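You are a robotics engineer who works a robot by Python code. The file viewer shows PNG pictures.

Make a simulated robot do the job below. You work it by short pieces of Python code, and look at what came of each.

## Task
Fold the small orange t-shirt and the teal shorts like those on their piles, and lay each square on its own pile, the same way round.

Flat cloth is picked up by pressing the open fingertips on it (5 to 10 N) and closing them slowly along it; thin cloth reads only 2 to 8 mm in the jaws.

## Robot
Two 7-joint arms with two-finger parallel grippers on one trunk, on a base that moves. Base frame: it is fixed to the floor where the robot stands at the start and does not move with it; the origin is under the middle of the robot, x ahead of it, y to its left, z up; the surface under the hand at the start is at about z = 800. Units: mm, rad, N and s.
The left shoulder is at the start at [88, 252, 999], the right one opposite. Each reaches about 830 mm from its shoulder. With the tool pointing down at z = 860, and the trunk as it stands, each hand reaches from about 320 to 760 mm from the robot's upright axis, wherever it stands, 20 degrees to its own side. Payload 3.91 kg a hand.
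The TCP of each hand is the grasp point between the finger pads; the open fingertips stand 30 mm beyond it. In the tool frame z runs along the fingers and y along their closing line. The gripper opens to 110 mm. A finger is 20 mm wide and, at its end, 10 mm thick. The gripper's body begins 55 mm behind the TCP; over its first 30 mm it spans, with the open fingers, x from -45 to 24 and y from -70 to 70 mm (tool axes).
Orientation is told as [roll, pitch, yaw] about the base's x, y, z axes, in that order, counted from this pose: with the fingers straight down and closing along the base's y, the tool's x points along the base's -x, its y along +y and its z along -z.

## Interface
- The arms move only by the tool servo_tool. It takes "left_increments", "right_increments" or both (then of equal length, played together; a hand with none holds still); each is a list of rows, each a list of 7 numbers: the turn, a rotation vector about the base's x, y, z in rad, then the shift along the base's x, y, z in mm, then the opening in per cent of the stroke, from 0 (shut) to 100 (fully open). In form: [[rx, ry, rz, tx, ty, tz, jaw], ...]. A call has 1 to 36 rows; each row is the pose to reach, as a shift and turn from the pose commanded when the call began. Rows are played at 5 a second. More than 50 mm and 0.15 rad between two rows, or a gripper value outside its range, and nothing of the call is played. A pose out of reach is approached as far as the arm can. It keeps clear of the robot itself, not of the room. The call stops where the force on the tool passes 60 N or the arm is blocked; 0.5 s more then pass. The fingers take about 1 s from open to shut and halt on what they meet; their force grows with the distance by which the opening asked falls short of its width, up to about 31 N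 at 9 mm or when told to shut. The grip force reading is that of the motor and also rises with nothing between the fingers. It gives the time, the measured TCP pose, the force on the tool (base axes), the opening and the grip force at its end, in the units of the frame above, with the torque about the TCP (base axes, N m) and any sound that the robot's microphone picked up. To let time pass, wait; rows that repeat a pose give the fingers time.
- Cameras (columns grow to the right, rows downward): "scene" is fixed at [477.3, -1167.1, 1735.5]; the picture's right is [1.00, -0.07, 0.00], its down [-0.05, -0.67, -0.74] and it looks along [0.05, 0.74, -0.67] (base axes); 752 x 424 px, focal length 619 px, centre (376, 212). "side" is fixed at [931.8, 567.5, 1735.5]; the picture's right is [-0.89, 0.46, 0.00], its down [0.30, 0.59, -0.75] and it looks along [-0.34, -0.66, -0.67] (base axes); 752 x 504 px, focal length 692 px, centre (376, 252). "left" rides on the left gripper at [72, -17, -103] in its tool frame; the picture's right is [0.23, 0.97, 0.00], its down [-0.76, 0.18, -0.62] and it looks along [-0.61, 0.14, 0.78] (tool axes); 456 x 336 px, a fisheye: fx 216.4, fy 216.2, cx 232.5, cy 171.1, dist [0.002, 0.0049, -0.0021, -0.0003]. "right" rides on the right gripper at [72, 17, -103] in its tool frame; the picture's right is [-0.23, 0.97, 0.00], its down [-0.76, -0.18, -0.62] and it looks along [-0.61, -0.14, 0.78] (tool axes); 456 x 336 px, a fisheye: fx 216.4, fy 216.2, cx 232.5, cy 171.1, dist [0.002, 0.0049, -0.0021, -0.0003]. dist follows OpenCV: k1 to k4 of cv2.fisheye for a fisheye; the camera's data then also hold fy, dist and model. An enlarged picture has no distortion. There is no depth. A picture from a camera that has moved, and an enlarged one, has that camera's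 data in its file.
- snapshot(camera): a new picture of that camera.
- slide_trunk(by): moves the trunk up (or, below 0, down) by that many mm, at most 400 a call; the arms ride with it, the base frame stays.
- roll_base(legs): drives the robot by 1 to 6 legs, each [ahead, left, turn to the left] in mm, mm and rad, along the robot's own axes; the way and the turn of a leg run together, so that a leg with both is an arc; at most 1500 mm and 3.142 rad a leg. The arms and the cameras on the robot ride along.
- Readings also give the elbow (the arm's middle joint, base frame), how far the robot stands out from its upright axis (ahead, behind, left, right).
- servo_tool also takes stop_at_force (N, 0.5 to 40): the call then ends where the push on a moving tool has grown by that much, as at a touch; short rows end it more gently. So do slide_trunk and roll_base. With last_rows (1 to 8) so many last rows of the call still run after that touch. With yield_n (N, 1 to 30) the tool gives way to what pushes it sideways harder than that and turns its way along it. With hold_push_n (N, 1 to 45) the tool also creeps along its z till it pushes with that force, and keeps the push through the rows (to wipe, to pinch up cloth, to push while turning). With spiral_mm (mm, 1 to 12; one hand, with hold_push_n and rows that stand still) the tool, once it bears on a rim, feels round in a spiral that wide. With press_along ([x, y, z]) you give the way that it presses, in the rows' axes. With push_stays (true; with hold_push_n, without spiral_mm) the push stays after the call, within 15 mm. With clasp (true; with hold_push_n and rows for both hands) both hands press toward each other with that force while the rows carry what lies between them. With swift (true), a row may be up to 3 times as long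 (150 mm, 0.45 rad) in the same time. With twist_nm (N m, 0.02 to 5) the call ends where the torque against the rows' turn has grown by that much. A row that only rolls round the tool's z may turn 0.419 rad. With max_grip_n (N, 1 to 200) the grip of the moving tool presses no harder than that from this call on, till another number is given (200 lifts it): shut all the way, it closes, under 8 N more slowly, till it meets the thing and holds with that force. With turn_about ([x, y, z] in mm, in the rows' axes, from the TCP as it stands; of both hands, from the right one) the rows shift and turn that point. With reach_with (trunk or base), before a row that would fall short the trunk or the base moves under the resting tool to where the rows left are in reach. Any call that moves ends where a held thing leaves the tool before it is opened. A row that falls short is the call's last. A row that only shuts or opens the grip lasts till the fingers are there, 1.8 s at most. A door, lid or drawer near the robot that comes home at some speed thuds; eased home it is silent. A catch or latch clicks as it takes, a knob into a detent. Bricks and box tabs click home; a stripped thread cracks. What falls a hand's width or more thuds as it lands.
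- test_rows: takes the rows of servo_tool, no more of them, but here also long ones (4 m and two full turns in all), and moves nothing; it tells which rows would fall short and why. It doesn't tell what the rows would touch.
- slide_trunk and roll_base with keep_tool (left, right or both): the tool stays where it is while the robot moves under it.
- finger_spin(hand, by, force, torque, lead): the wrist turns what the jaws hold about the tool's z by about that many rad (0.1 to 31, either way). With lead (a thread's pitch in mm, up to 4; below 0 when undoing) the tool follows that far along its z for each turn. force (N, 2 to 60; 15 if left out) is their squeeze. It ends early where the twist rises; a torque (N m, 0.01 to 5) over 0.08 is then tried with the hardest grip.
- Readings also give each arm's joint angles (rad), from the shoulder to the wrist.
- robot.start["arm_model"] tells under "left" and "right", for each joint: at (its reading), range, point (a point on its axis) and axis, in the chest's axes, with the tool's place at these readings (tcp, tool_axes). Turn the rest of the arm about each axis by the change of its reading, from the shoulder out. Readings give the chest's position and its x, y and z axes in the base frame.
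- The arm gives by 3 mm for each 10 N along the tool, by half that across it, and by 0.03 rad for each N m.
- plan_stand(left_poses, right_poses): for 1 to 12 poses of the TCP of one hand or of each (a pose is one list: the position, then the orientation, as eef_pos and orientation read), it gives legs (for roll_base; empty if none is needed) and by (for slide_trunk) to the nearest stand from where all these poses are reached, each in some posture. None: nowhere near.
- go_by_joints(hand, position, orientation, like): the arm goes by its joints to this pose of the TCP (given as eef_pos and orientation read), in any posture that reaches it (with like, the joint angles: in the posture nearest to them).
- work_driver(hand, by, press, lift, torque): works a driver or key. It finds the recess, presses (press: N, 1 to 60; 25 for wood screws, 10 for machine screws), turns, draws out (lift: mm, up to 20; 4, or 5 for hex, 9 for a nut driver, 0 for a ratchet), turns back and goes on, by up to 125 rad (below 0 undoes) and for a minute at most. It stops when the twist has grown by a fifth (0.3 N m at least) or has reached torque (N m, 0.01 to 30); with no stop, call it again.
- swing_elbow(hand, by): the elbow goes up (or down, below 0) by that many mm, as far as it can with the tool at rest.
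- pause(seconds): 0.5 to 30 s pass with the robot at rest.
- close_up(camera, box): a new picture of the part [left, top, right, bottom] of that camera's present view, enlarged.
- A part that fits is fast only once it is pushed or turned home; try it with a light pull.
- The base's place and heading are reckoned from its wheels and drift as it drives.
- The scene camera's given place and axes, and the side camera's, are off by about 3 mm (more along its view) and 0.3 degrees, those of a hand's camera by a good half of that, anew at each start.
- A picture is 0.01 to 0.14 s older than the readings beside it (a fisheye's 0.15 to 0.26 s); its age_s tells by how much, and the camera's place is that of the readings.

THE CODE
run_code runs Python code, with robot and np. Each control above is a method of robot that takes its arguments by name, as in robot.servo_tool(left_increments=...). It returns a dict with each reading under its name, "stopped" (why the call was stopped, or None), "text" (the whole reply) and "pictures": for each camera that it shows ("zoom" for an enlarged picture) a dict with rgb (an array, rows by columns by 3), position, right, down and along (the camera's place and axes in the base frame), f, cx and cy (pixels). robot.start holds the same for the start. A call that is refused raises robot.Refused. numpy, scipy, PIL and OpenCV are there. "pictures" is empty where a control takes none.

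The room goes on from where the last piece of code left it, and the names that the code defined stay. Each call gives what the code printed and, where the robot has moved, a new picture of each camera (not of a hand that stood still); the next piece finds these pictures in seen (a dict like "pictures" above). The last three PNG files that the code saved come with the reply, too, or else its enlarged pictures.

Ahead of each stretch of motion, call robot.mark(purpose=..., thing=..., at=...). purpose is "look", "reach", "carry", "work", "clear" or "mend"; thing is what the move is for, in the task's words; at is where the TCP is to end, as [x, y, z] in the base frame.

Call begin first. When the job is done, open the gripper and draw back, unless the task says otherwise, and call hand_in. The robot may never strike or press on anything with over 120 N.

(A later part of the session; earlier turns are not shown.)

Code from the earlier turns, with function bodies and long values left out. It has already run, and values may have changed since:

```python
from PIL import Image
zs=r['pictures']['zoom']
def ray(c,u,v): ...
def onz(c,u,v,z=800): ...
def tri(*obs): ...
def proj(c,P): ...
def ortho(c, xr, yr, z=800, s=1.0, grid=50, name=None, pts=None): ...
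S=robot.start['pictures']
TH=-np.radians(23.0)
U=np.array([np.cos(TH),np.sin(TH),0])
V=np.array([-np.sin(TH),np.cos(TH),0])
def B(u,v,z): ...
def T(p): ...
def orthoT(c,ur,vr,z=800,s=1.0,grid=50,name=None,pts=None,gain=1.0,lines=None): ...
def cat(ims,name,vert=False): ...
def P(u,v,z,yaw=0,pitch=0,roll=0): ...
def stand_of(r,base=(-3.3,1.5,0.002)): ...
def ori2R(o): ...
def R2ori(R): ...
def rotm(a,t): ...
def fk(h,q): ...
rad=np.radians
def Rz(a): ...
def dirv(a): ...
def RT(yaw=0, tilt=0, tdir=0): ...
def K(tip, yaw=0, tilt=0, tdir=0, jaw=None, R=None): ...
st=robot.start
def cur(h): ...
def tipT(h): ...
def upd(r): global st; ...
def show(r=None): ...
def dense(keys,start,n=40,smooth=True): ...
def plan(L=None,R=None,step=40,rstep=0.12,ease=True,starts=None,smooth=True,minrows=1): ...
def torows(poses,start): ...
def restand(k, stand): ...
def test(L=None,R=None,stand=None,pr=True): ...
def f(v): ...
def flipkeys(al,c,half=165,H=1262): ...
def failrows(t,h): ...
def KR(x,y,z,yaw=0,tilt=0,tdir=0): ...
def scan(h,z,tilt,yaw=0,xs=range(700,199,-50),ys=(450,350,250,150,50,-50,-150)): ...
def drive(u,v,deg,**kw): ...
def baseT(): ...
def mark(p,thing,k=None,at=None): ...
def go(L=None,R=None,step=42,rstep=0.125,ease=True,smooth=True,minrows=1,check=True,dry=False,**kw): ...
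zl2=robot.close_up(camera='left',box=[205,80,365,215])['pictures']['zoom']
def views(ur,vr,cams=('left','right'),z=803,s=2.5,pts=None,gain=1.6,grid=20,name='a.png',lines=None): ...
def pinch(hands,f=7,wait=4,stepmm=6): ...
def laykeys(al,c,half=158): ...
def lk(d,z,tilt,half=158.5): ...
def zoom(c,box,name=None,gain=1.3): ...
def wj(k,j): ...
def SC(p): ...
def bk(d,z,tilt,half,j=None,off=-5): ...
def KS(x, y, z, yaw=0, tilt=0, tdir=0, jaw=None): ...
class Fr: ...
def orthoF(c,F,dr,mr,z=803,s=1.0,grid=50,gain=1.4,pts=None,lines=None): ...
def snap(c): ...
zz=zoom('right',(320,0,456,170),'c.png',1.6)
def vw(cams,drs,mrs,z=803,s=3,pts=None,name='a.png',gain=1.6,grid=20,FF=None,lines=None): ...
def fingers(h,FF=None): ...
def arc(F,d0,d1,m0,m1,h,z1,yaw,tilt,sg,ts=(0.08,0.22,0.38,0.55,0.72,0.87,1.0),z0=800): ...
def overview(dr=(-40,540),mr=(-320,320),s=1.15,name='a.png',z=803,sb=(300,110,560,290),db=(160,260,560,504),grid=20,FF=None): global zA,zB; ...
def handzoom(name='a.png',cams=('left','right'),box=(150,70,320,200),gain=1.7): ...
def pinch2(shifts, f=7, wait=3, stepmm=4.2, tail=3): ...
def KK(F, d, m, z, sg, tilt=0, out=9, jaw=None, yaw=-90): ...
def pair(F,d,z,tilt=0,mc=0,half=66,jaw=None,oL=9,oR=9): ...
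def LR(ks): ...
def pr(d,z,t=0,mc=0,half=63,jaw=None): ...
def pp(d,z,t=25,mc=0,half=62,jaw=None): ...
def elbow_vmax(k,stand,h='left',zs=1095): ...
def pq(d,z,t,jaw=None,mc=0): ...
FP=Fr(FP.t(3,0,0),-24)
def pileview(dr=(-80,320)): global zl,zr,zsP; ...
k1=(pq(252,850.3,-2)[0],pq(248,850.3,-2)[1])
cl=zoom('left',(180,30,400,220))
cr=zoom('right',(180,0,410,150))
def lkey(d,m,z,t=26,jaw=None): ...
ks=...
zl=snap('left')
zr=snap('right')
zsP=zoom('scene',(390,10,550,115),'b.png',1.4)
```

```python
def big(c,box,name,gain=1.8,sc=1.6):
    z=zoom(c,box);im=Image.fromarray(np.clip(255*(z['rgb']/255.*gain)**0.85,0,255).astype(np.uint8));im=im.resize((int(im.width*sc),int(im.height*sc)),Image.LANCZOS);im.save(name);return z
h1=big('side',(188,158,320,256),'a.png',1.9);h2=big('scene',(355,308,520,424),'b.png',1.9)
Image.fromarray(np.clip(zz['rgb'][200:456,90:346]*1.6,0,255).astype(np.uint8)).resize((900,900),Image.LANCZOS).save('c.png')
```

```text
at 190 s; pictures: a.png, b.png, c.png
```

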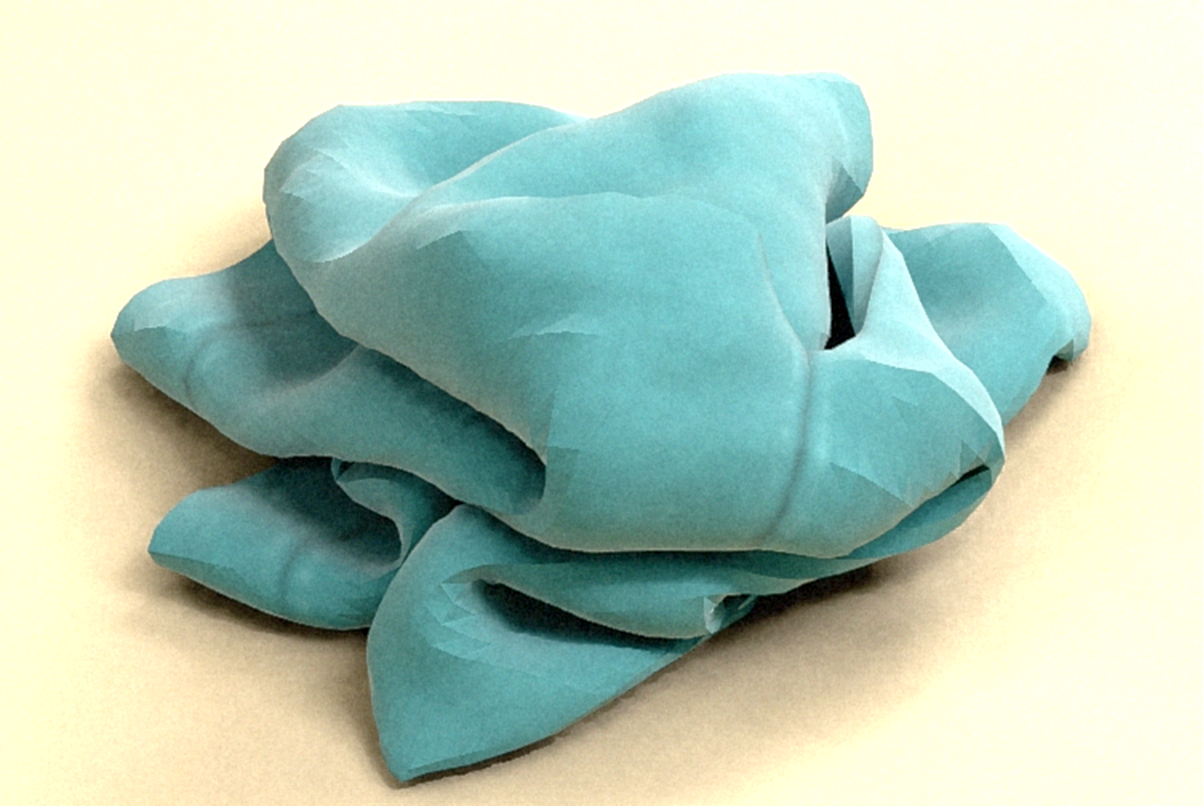

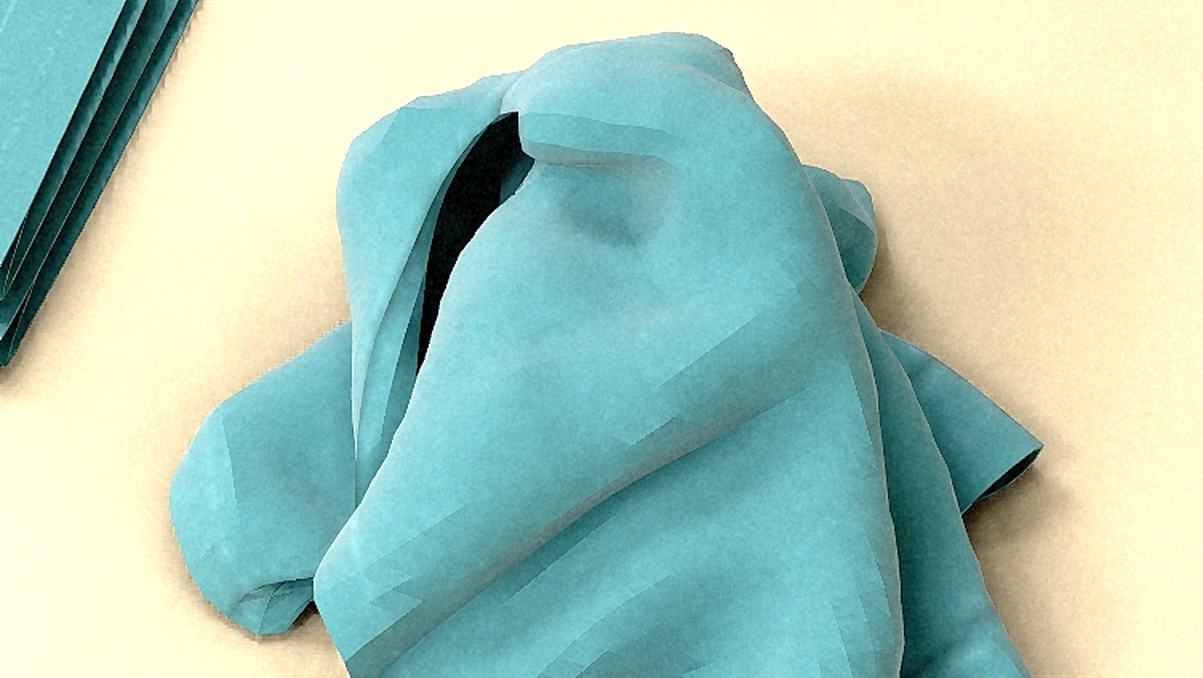

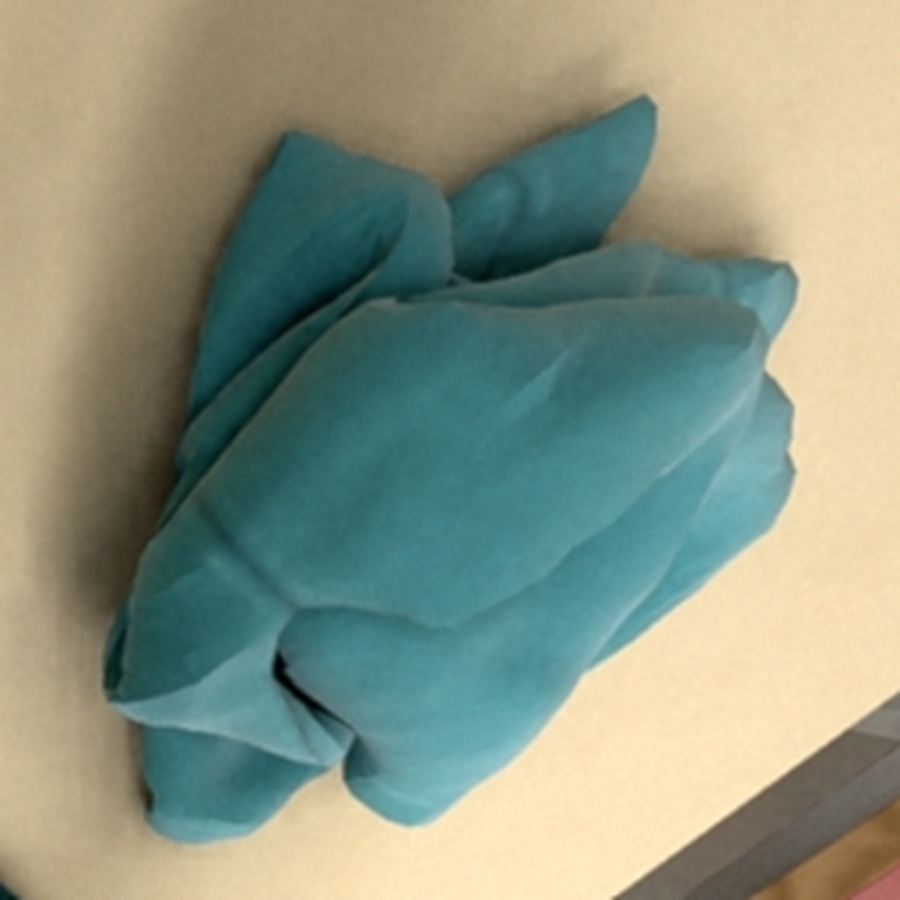

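```python
p,e=tri((h1,150/1.6,548/1.6),(h2,1043/1.6,447/1.6));print('corner A',T(p),e)
p,e=tri((h1,287/1.6,610/1.6),(h2,935/1.6,362/1.6));print('groove on side edge',T(p),e)
p,e=tri((h1,828/1.6,348/1.6),(h2,518/1.6,113/1.6));print('top',T(p),e)
p,e=tri((h1,150/1.6,548/1.6),(zz,90+645*256/900,200+97*256/900));print('corner A (hand)',T(p),e)
cat([orthoT(c,(660,1020),(-520,-160),z=815,s=2,grid=20,gain=1.7) for c in(h1,zz)],'a.png')
```

```text
corner A [ 925.78249375 -258.98355595  811.70268666] [1.0, 1.0]
groove on side edge [ 890.1958264  -237.34626742  806.98580816] [1.5, 1.5]
top [ 753.2305123  -242.3547666   877.45001123] [7.0, 7.0]
corner A (hand) [ 925.554981   -262.53529182  808.5467354 ] [0.2, 0.2]
at 190 s; pictures: a.png
```

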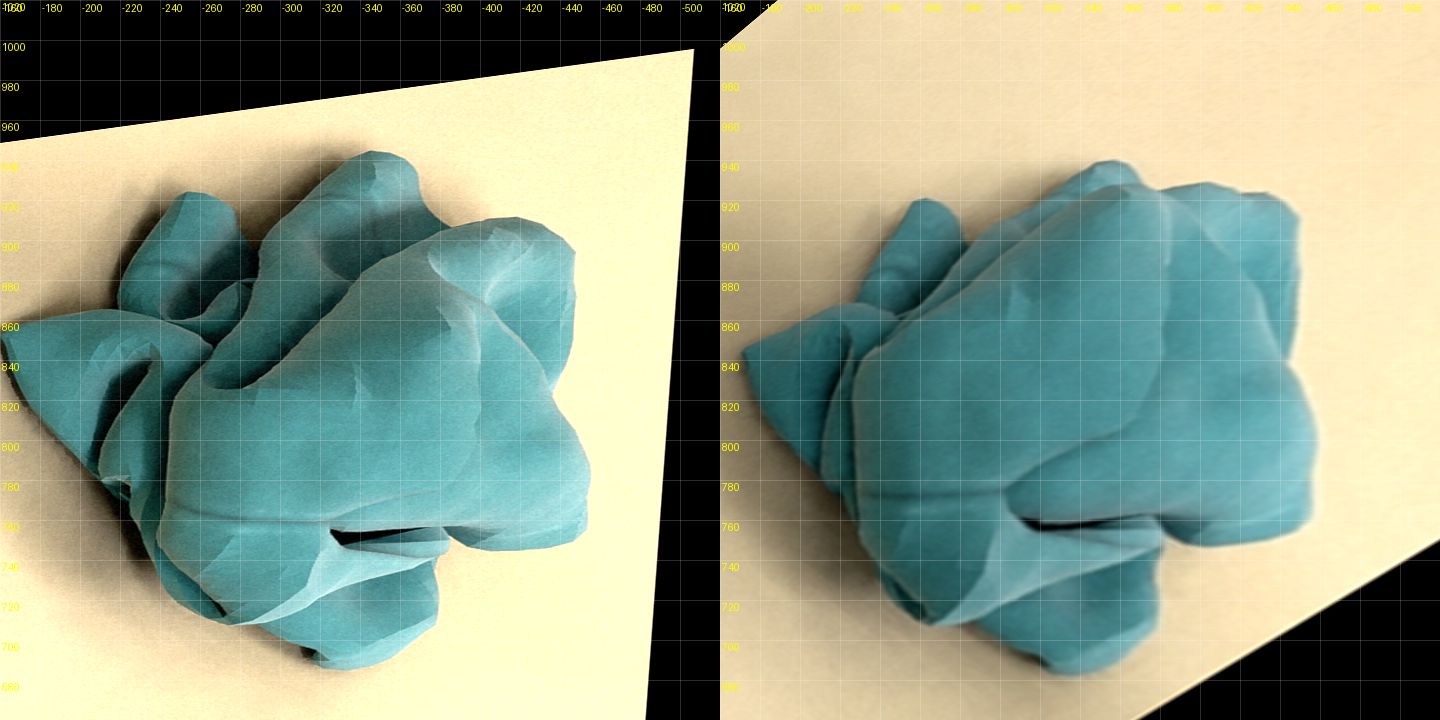

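```python
def onplane(c,u,v,stand,y):
    o,d=ray(c,u,v);o=T(o);d=np.array([d@U,d@V,d[2]]);nn=dirv(stand[2]+90);b=np.array([stand[0],stand[1],0])
    t=(y-(o-b)@nn)/(d@nn);q=o+d*t-b;return np.round([q@dirv(stand[2]),y,q[2]])
for y in(-150,-175): print(onplane(S['scene'],155,245,(53,-1,27.9),y),onplane(S['scene'],224,95,(53,-1,27.9),y))
A_=np.array([905,-265,800.]);B_=np.array([735,-270,860.])
for sd in[(180,-180,-22),(200,-170,-22),(190,-220,-18)]:
    test([K(A_+[0,0,130],-120),K(A_,-120)],[K(B_+[0,0,100],-90),K(B_,-90)],sd)
```

```text
[   0. -150.  768.] [ 208. -150. 1128.]
[   8. -175.  791.] [ 211. -175. 1143.]
(180, -180, -22) left hand would fall short: row 2 (row 2: the arm would meet the other arm; short by 92.0 mm and 0.0 rad; another posture of the arm reaches the last pose; with reach_with the robot looks for a place from which the rows are in reach)
right hand would fall short: row 1, 2 (row 1: the arm would meet the robot's body; short by 7.0 mm and 0.052 rad; the last pose is in reach with the trunk moved by 50.0 mm; with reach_with the robot looks for a place from which the rows are in reach)
(200, -170, -22) every row is in reach
(190, -220, -18) every row is in reach
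at 190 s; pictures: scene, side
```

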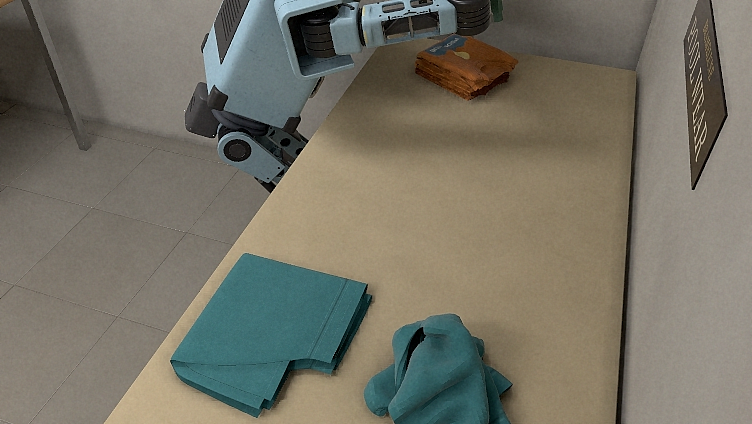

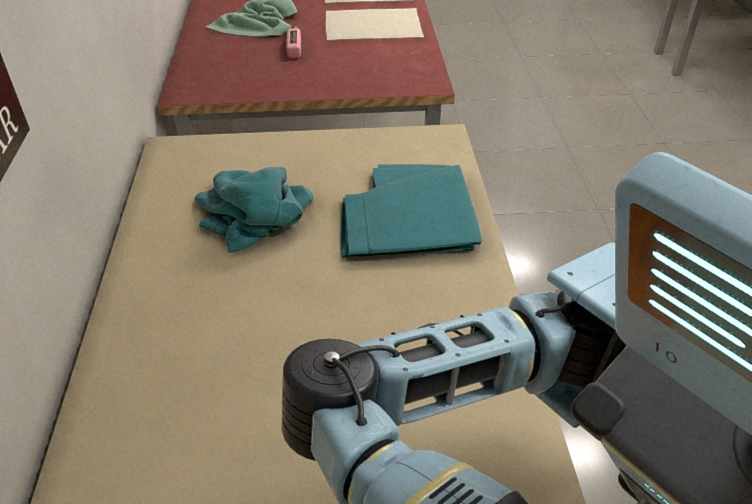

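```python
def drive_via(pts,**kw):
    x,y,h=st['robot x, y, heading'];p=np.array([x,y,0.]);legs=[]
    for u,v,deg in pts:
        b=B(u,v,0);th=TH+rad(deg)-h;d=Rz(-h)@(b-p)
        if abs(th)>1e-4:
            Vm=np.array([[np.sin(th),-(1-np.cos(th))],[1-np.cos(th),np.sin(th)]])/th;a_=np.linalg.solve(Vm,d[:2])
        else:a_=d[:2]
        legs.append([float(a_[0]),float(a_[1]),float(th)]);p=b;h+=th
    return upd(robot.roll_base(legs=legs,**kw))
mark('reach','teal shorts',K(A_,-120))
r=drive_via([(120,150,0),(185,-195,-20)]);print(r['stopped'],baseT());show()
```

```text
None [ 173.  -191.2  -22.3]
t 196.5 stopped: None base [84.5, -243.6, -0.79]
  left tip [ 759.4 -440.7  939.5] F [-0.1, -0.1, 0.1] w 0.0 g 21.6 q [ 2.06  0.19 -1.32  1.17  1.5  -1.43 -1.64] elb [ 658.  -77. 1087.]
  right tip [ 570.2 -356.   959.7] F [-0.1, 0.0, 0.3] w 43.9 g 0.0 q [ 2.25  0.34 -1.48  1.98 -1.54  1.55  1.1 ] elb [ 411. -648. 1147.]
at 196 s; pictures: scene, right, left, side
```

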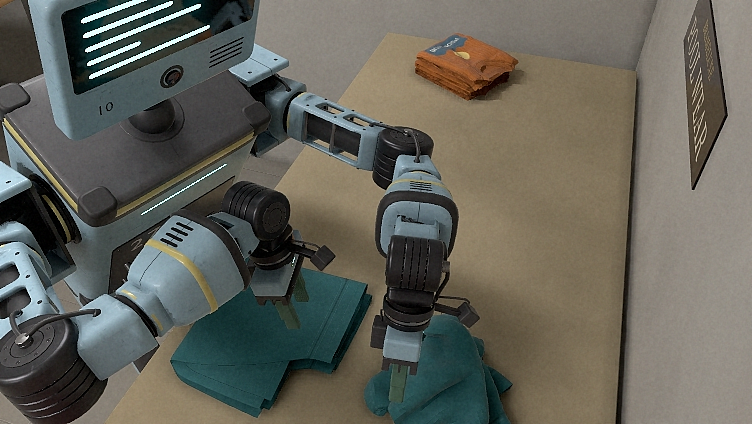

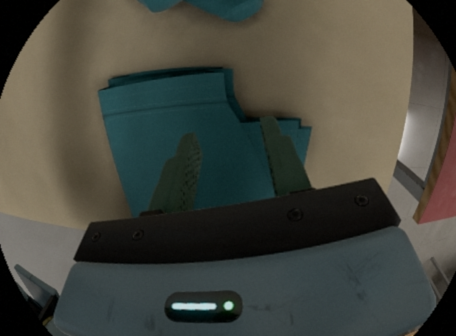

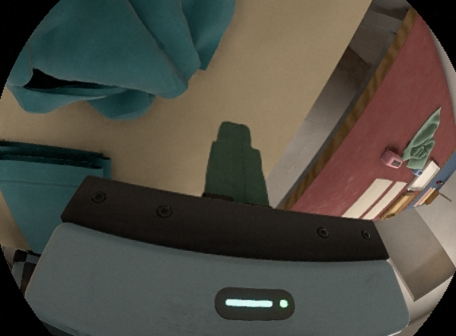

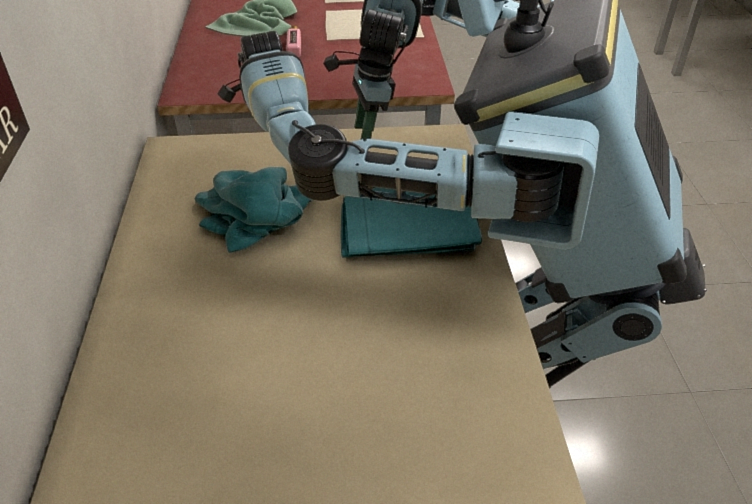

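```python
pileR=zoom('right',(80,50,330,220))
r=go([K((840,-330,965),-145,15,-30,jaw=20),K((900,-255,925),-124,10,-20,jaw=44)],[K((640,-310,975),-130,8,0),K((700,-275,955),-90,8,0,jaw=50)]);show()
def big2(cams,boxes,name,gain=2.0,sc=1.6):
    zs_=[zoom(c,b) for c,b in zip(cams,boxes)]
    cat([Image.fromarray(np.clip(255*(z['rgb']/255.*gain)**0.9,0,255).astype(np.uint8)).resize((int(z['rgb'].shape[1]*sc),int(z['rgb'].shape[0]*sc)),Image.LANCZOS) for z in zs_],name);return zs_
zl,zr=big2(('left','right'),((100,0,340,210),(150,0,400,210)),'a.png')
```

```text
t 199.5 stopped: None base [84.4, -243.8, -0.79]
  left tip [ 899.7 -255.1  924.7] F [0.0, -0.3, 0.2] w 42.5 g 0.0 q [ 2.07  0.41 -1.36  1.01  1.35 -1.59 -1.19] elb [ 669.   -7. 1097.]
  right tip [ 699.8 -275.1  954.5] F [-0.1, -0.4, 0.3] w 50.0 g 0.1 q [ 2.22 -0.12 -1.51  1.23 -1.58  1.57 -0.61] elb [ 471. -511. 1142.]
at 199 s; pictures: scene, right, left, side, a.png
```

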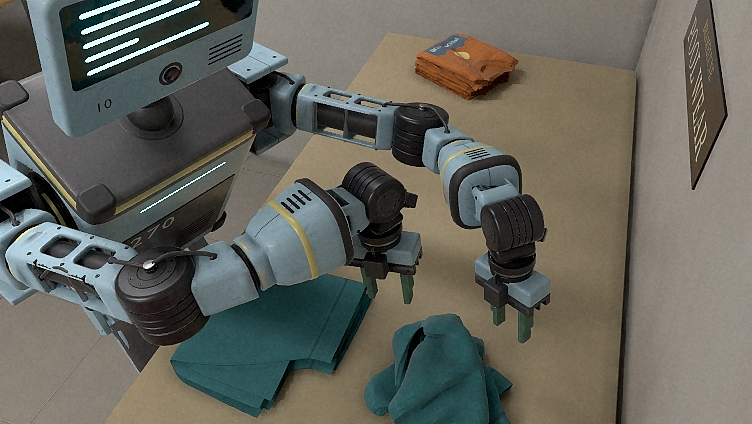

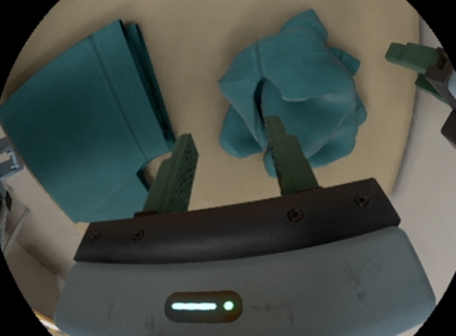

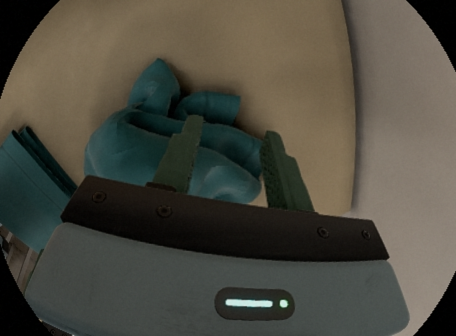

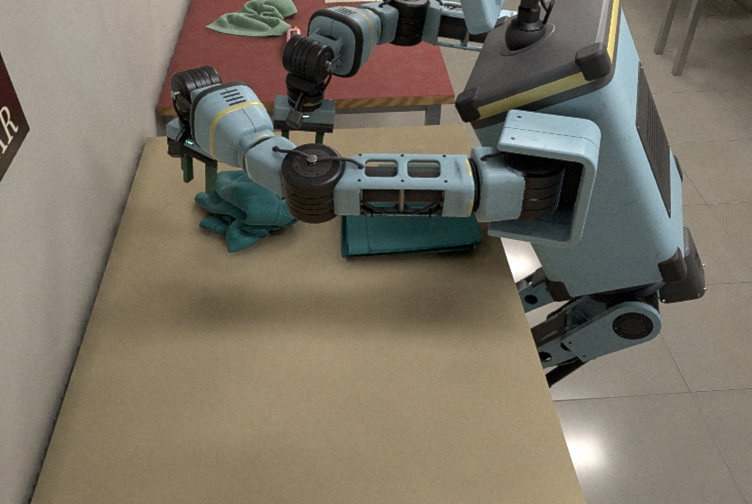

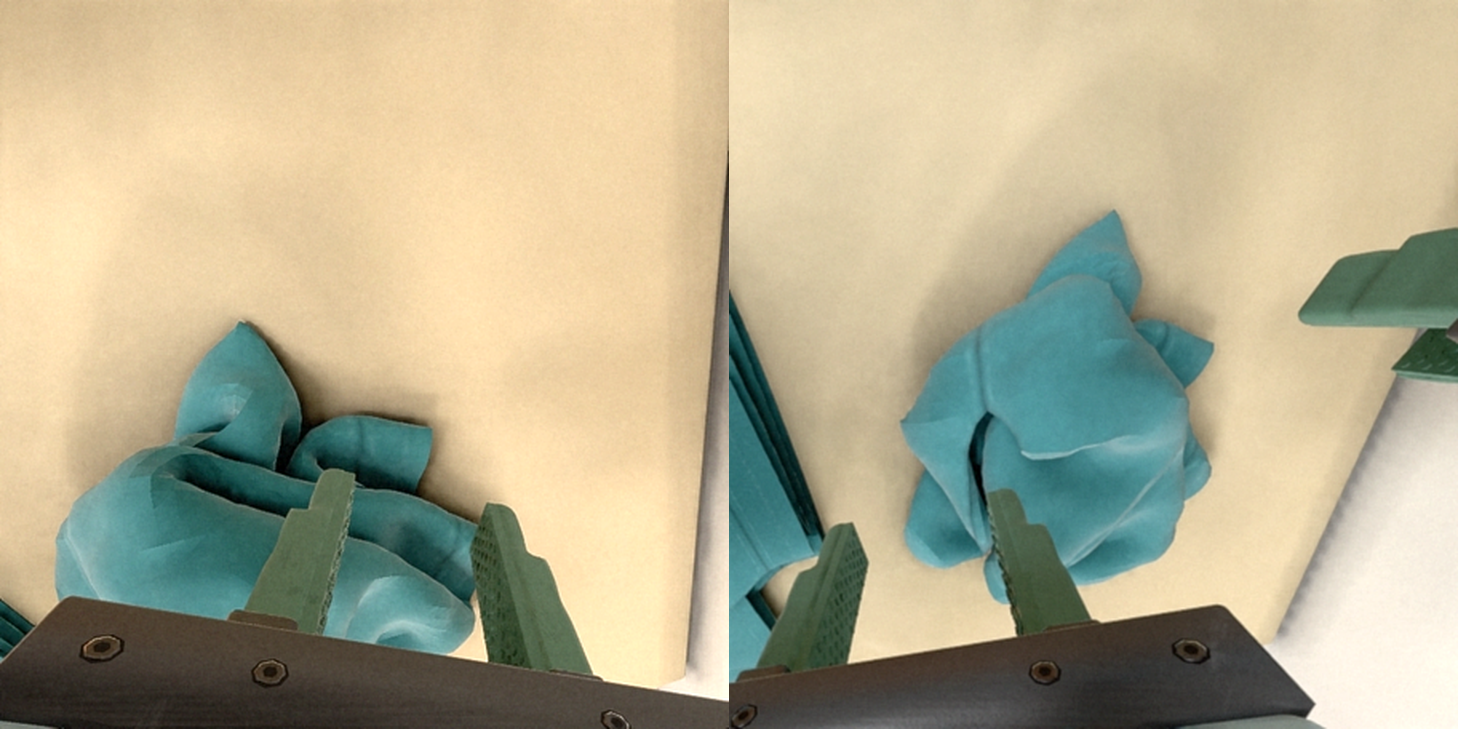

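```python
zl,zr=big2(('left','right'),((165,70,260,150),(210,25,305,130)),'a.png',2.3,1.6)
print('A',T(tri((seen['left'],241,97),(seen['right'],360,63))[0]),tri((seen['left'],241,97),(seen['right'],360,63))[1])
p,e=tri((seen['right'],218.5,82),(zz,90+108*256/900,200+700*256/900));print('B?',T(p),e)
p,e=tri((seen['right'],264,78),(zz,90+283*256/900,200+635*256/900));print('notch',T(p),e)
p,e=tri((seen['right'],258,43),(zz,90+200*256/900,200+500*256/900));print('groove end',T(p),e)
print('A on z=808',T(onz(seen['left'],241,97,808)))
h3=big('scene',(385,305,465,385),'b.png',1.9,1.3)
```

```text
A [ 924.53450855 -280.71365768  805.33579157] [1.4, 1.4]
B? [ 706.10420363 -270.46185753  808.77415142] [2.7, 2.7]
notch [ 751.73789195 -268.58500799  854.28646668] [1.3, 1.3]
groove end [ 766.08388555 -229.94066732  821.20009451] [4.3, 4.3]
A on z=808 [ 924.04561903 -278.12261023  808.        ]
at 199 s; pictures: a.png, b.png
```

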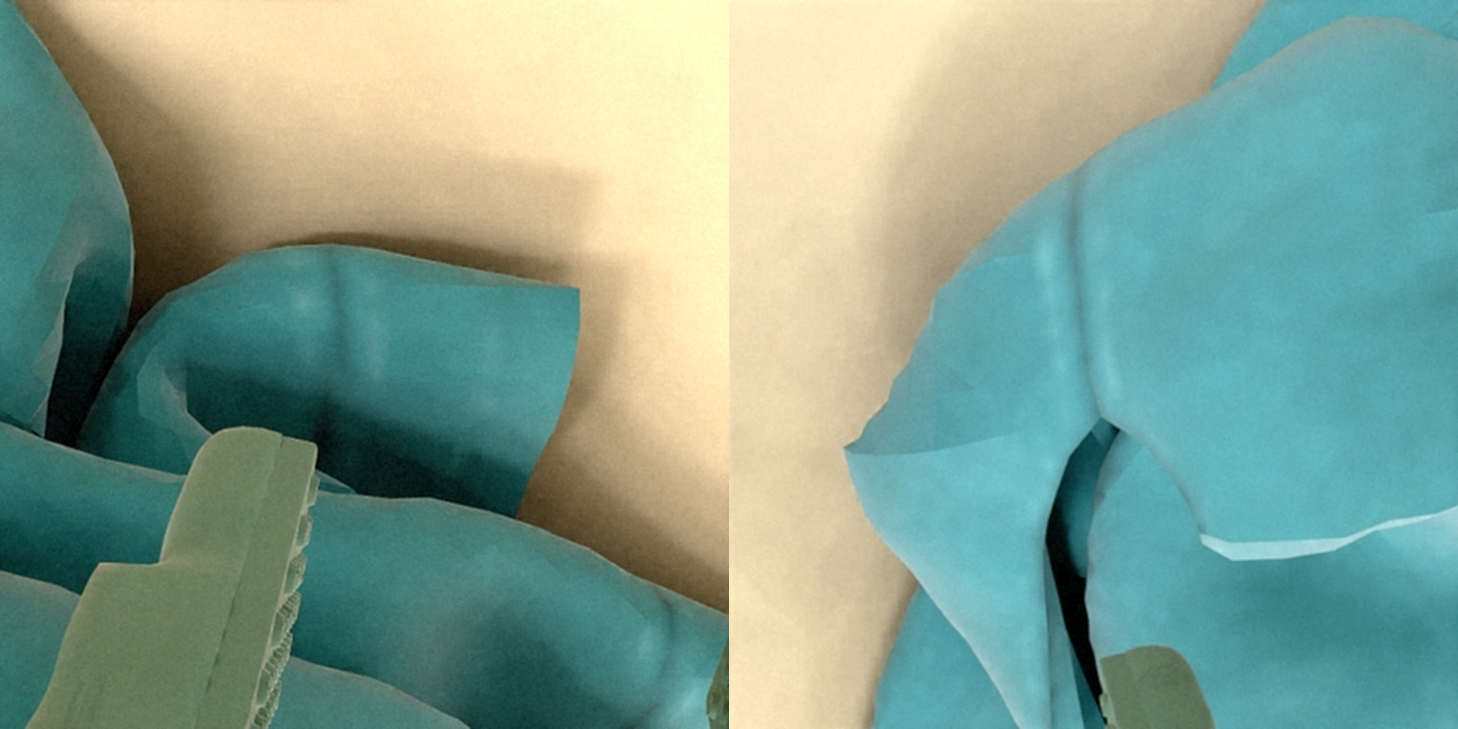

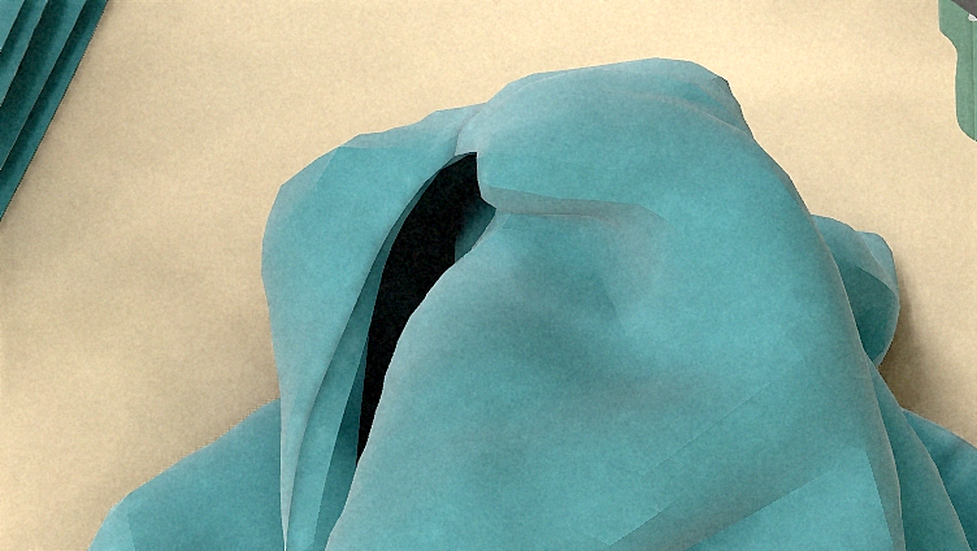

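```python
cA=T(onz(seen['left'],241,97,807));gA=T(onz(zl,333/1.6,245/1.6,807));wA=T(onz(zl,530/1.6,490/1.6,807));print(cA,gA,wA)
angA=np.degrees(np.arctan2(*(cA-gA)[[1,0]]));print(angA)
FA=Fr(cA,angA)
mark('reach','teal shorts',FA.K(28,-15,800,-90))
r=go([FA.K(28,-15,850,-90,8,0,jaw=36)],[K((620,-330,1000),-90,8,0,jaw=50)]);show()
vw(('left',),[(-60,120)],[(-90,70)],z=806,s=4,pts=fingers('left',FA),FF=FA,gain=2.2,grid=10)
```

```text
[ 924.12622506 -278.52637515  807.        ] [ 888.90889736 -253.94044617  807.        ] [ 903.27687656 -308.00538459  807.        ]
-34.91967259879817
t 200.8 stopped: None base [84.4, -243.7, -0.79]
  left tip [ 892.6 -274.9  849.5] F [-0.4, 0.1, 0.4] w 36.7 g 0.0 q [ 1.98  0.36 -1.41  0.95  1.36 -1.47 -1.22] elb [ 667.  -22. 1062.]
  right tip [ 620.2 -330.2 1001.1] F [0.1, 0.0, 0.3] w 50.0 g 0.1 q [ 2.3   0.15 -1.43  1.66 -1.48  1.67 -0.43] elb [ 440. -593. 1166.]
at 201 s; pictures: scene, right, left, side, a.png
```

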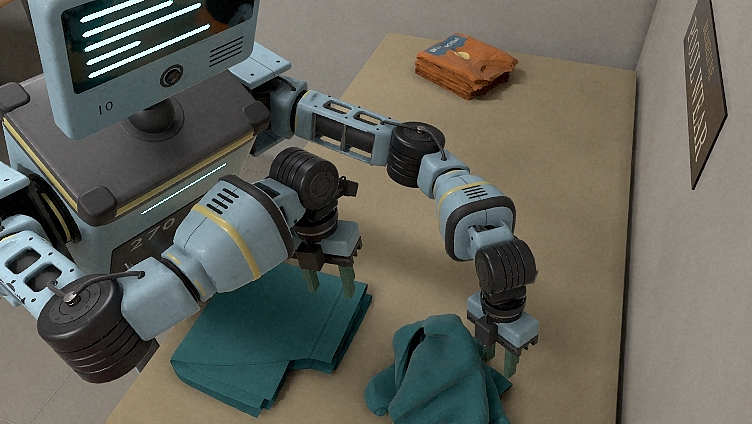

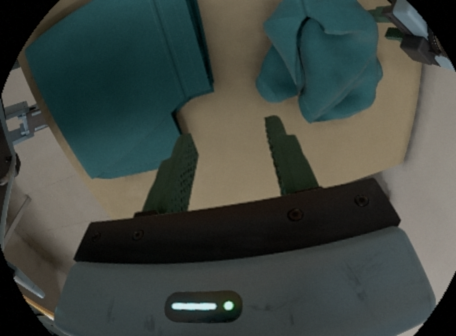

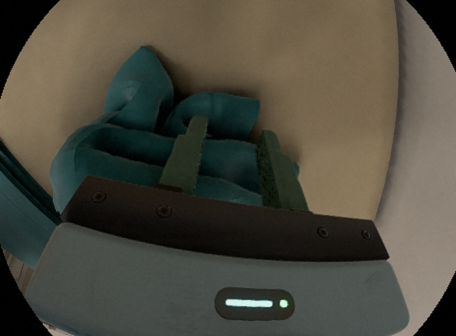

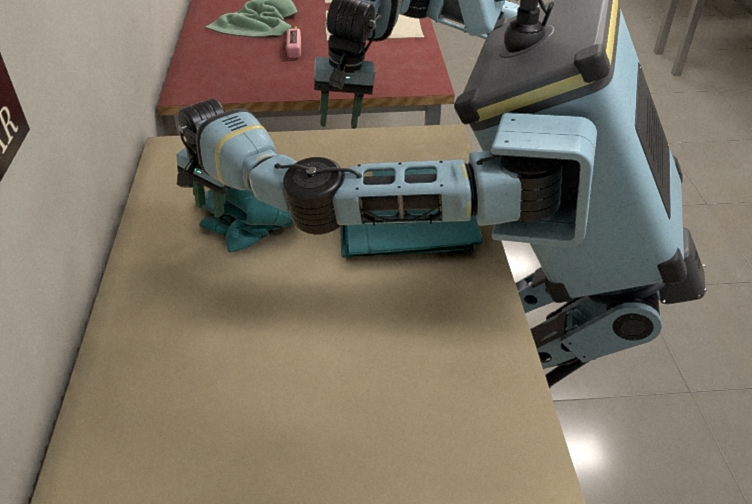

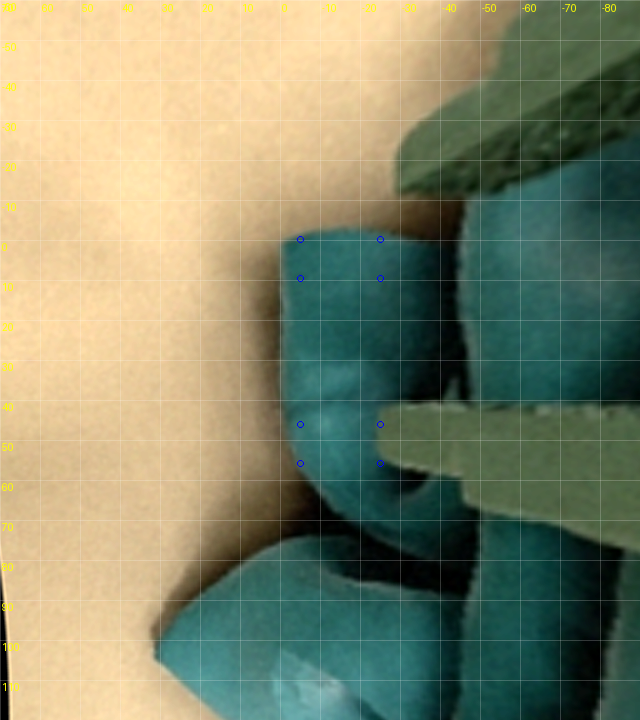

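```python
r=go([FA.K(20,-14,825,-90,3,0),FA.K(20,-14,804,-90,1,0)],None,step=22)
r=pinch(['left'],7,wait=3,stepmm=9.5);show();handzoom('a.png',cams=('left',),box=(150,50,320,190),gain=2.2)
```

```text
t 209.7 stopped: None base [84.4, -243.7, -0.79]
  left tip [ 899.1 -278.   800.9] F [-1.6, 0.7, 6.8] w 7.9 g 4.0 q [ 1.94  0.14 -1.41  0.48  1.38 -1.48 -1.46] elb [ 648.  -94. 1048.]
  right tip [ 619.8 -329.9 1001.1] F [0.1, 0.0, 0.3] w 50.0 g 0.1 q [ 2.3   0.15 -1.43  1.66 -1.48  1.67 -0.43] elb [ 441. -593. 1166.]
at 210 s; pictures: scene, left, side, a.png
```

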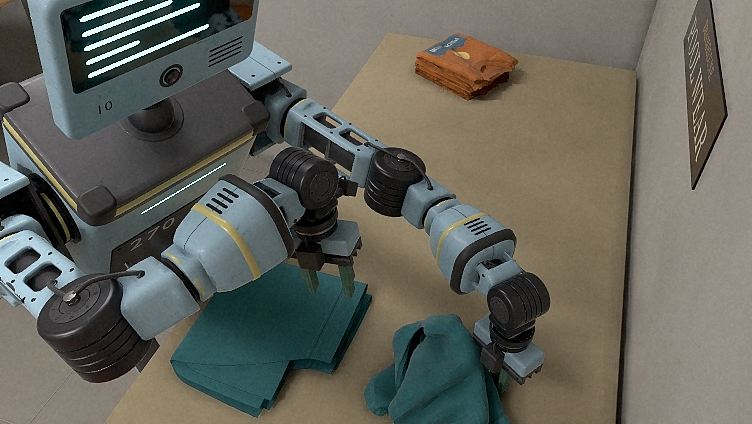

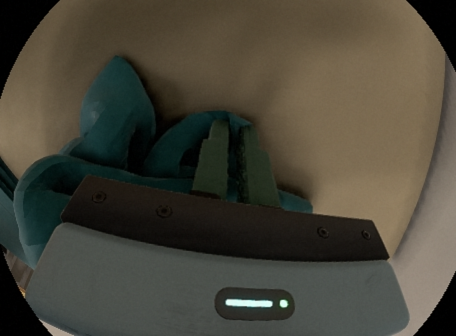

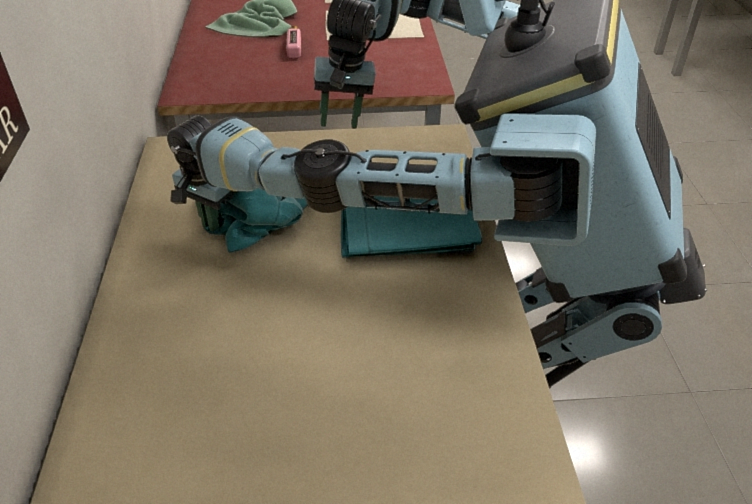

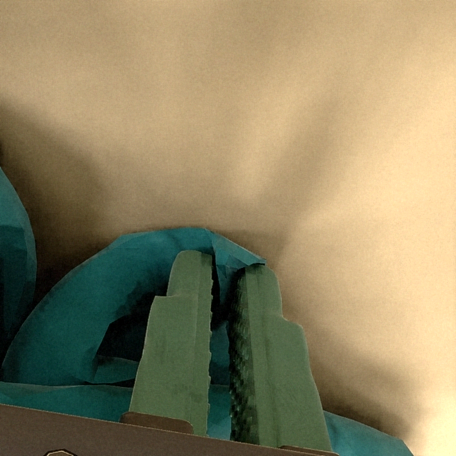

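```python
ks=[K((899,-278,808),-125,1,-35),K((897,-270,900),-125,8,-25),K((870,-200,1080),-120,28,-20),K((830,-120,1290),-115,52,-20)]
mark('work','teal shorts',ks[-1])
Rk=[K((615,-335,1001),-90,8,0),K((600,-360,1005),-85,10,-10),K((570,-420,1020),-70,20,-20),K((560,-470,1040),-50,30,-20)]
r=go(ks,Rk,step=36);show()
```

```text
t 213.4 stopped: None base [84.4, -243.7, -0.79]
  left tip [ 831.1 -119.9 1286.5] F [-0.1, -0.2, -1.8] w 2.9 g 25.1 q [ 2.55  0.86 -1.11  1.68  1.26 -1.72 -0.91] elb [ 617.  154. 1209.]
  right tip [ 560.8 -469.4 1039.2] F [0.1, 0.1, -0.4] w 50.0 g 0.1 q [ 2.4   0.62 -1.41  2.22 -1.7   1.68 -1.08] elb [ 335. -712. 1184.]
at 214 s; pictures: scene, right, left, side
```

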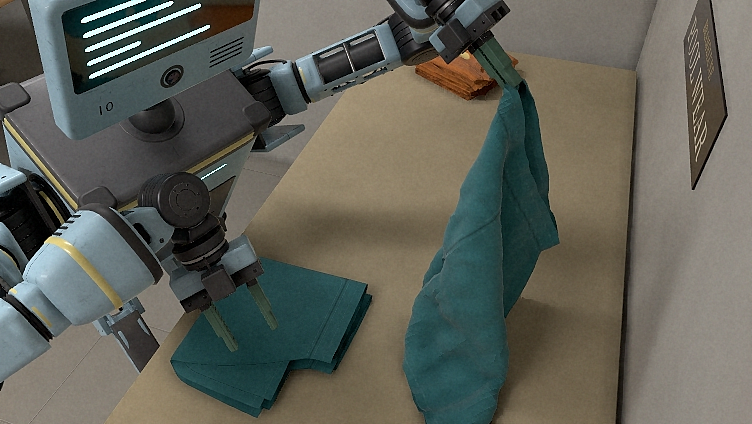

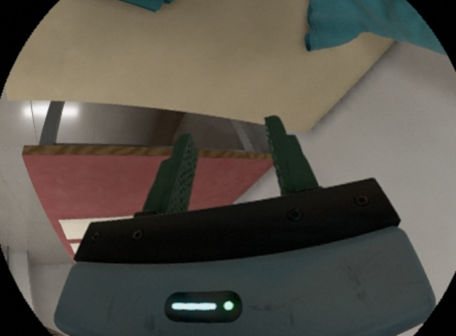

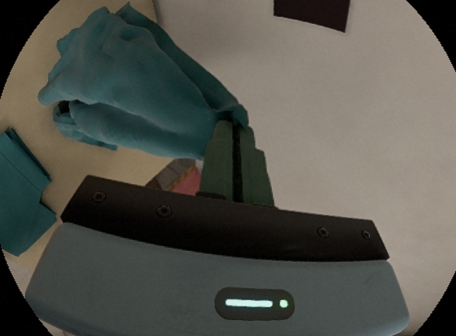

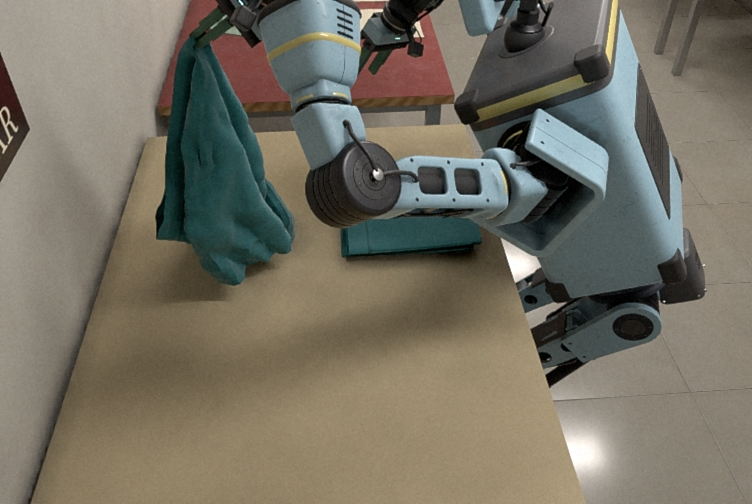

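```python
p,e=tri((seen['scene'],558,243),(seen['side'],157,240));print('B',T(p),e)
mark('work','teal shorts',at=np.array(st['left_eef_pos'])+[0,0,150])
r=upd(robot.slide_trunk(by=150));show();print(st['chest position'],st['trunk travel left (down, up)'])
h1=big('side',(60,0,400,300),'a.png',1.6,1.3);h2=big('scene',(330,0,680,400),'b.png',1.6,1.3)
```

```text
B [948.55108747 -43.99979365 955.35932945] [1.1, 1.1]
t 217.0 stopped: None base [84.5, -243.8, -0.79]
  left tip [ 834.  -121.4 1433.4] F [0.3, 0.1, -1.9] w 2.9 g 24.8 q [ 1.94  0.68 -0.84  1.48  1.   -1.76 -1.08] elb [ 593.  118. 1332.]
  right tip [ 562.  -470.7 1186.4] F [-0.6, -0.3, -0.4] w 50.0 g 0.1 q [ 1.87  0.58 -1.34  2.02 -1.84  1.7  -1.27] elb [ 296. -685. 1304.]
[79.5, -238.0, 1257.2] [-508.0, 6.0]
at 219 s; pictures: scene, right, left, side, a.png, b.png
```

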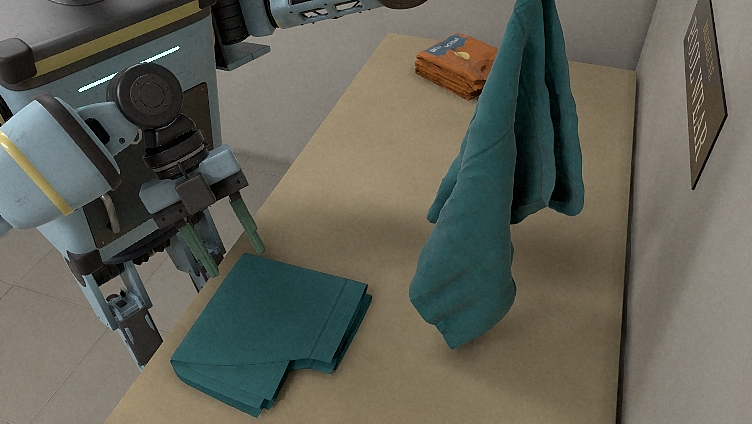

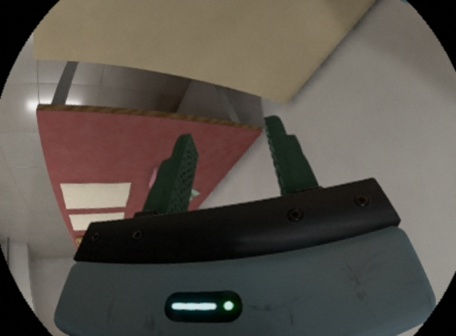

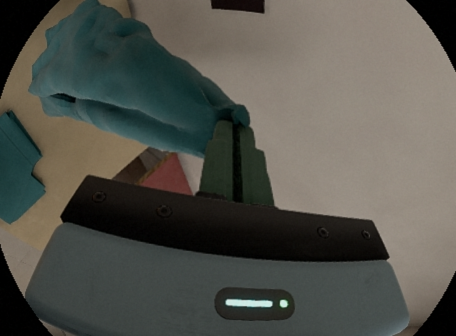

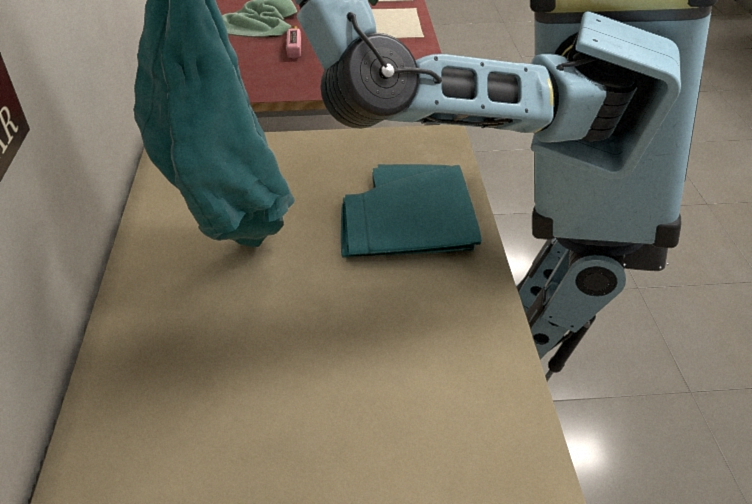

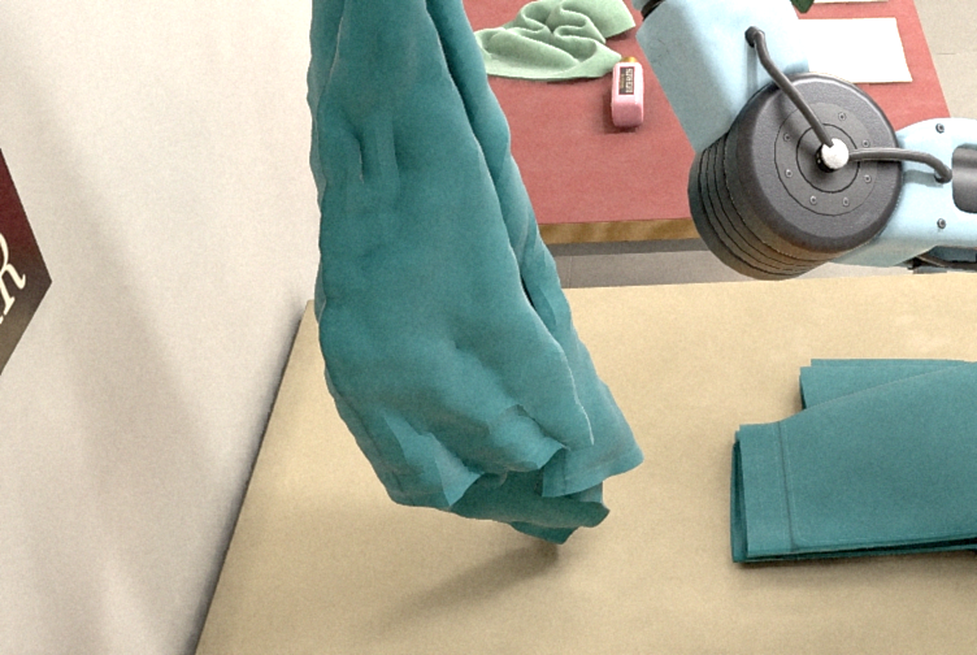

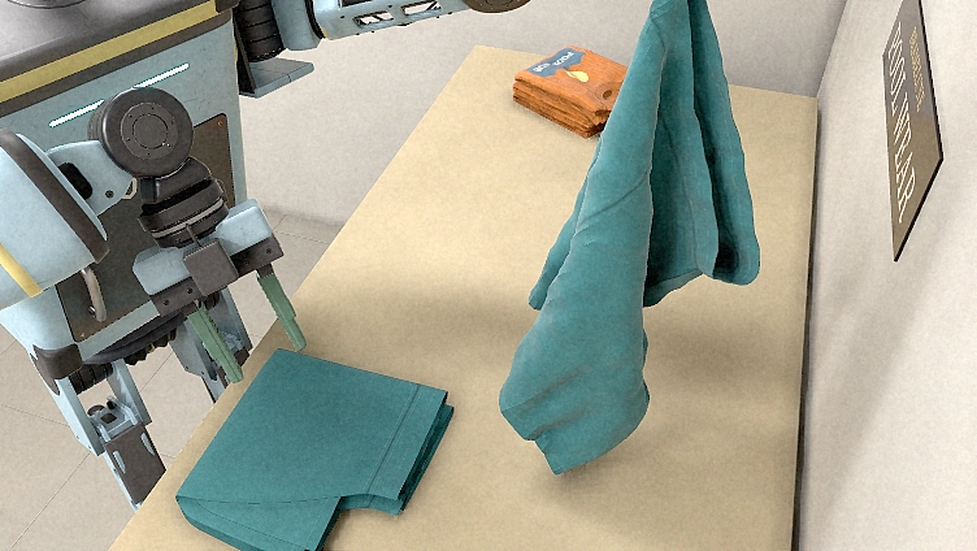

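```python
h2=big('scene',(470,60,620,240),'a.png',2.2,1.8);h1=big('side',(120,0,300,250),'b.png',2.2,1.6)
zl,=big2(('left',),((10,0,260,190),),'c.png',2.4,1.8)
```

```text
at 224 s; pictures: a.png, b.png, c.png
```

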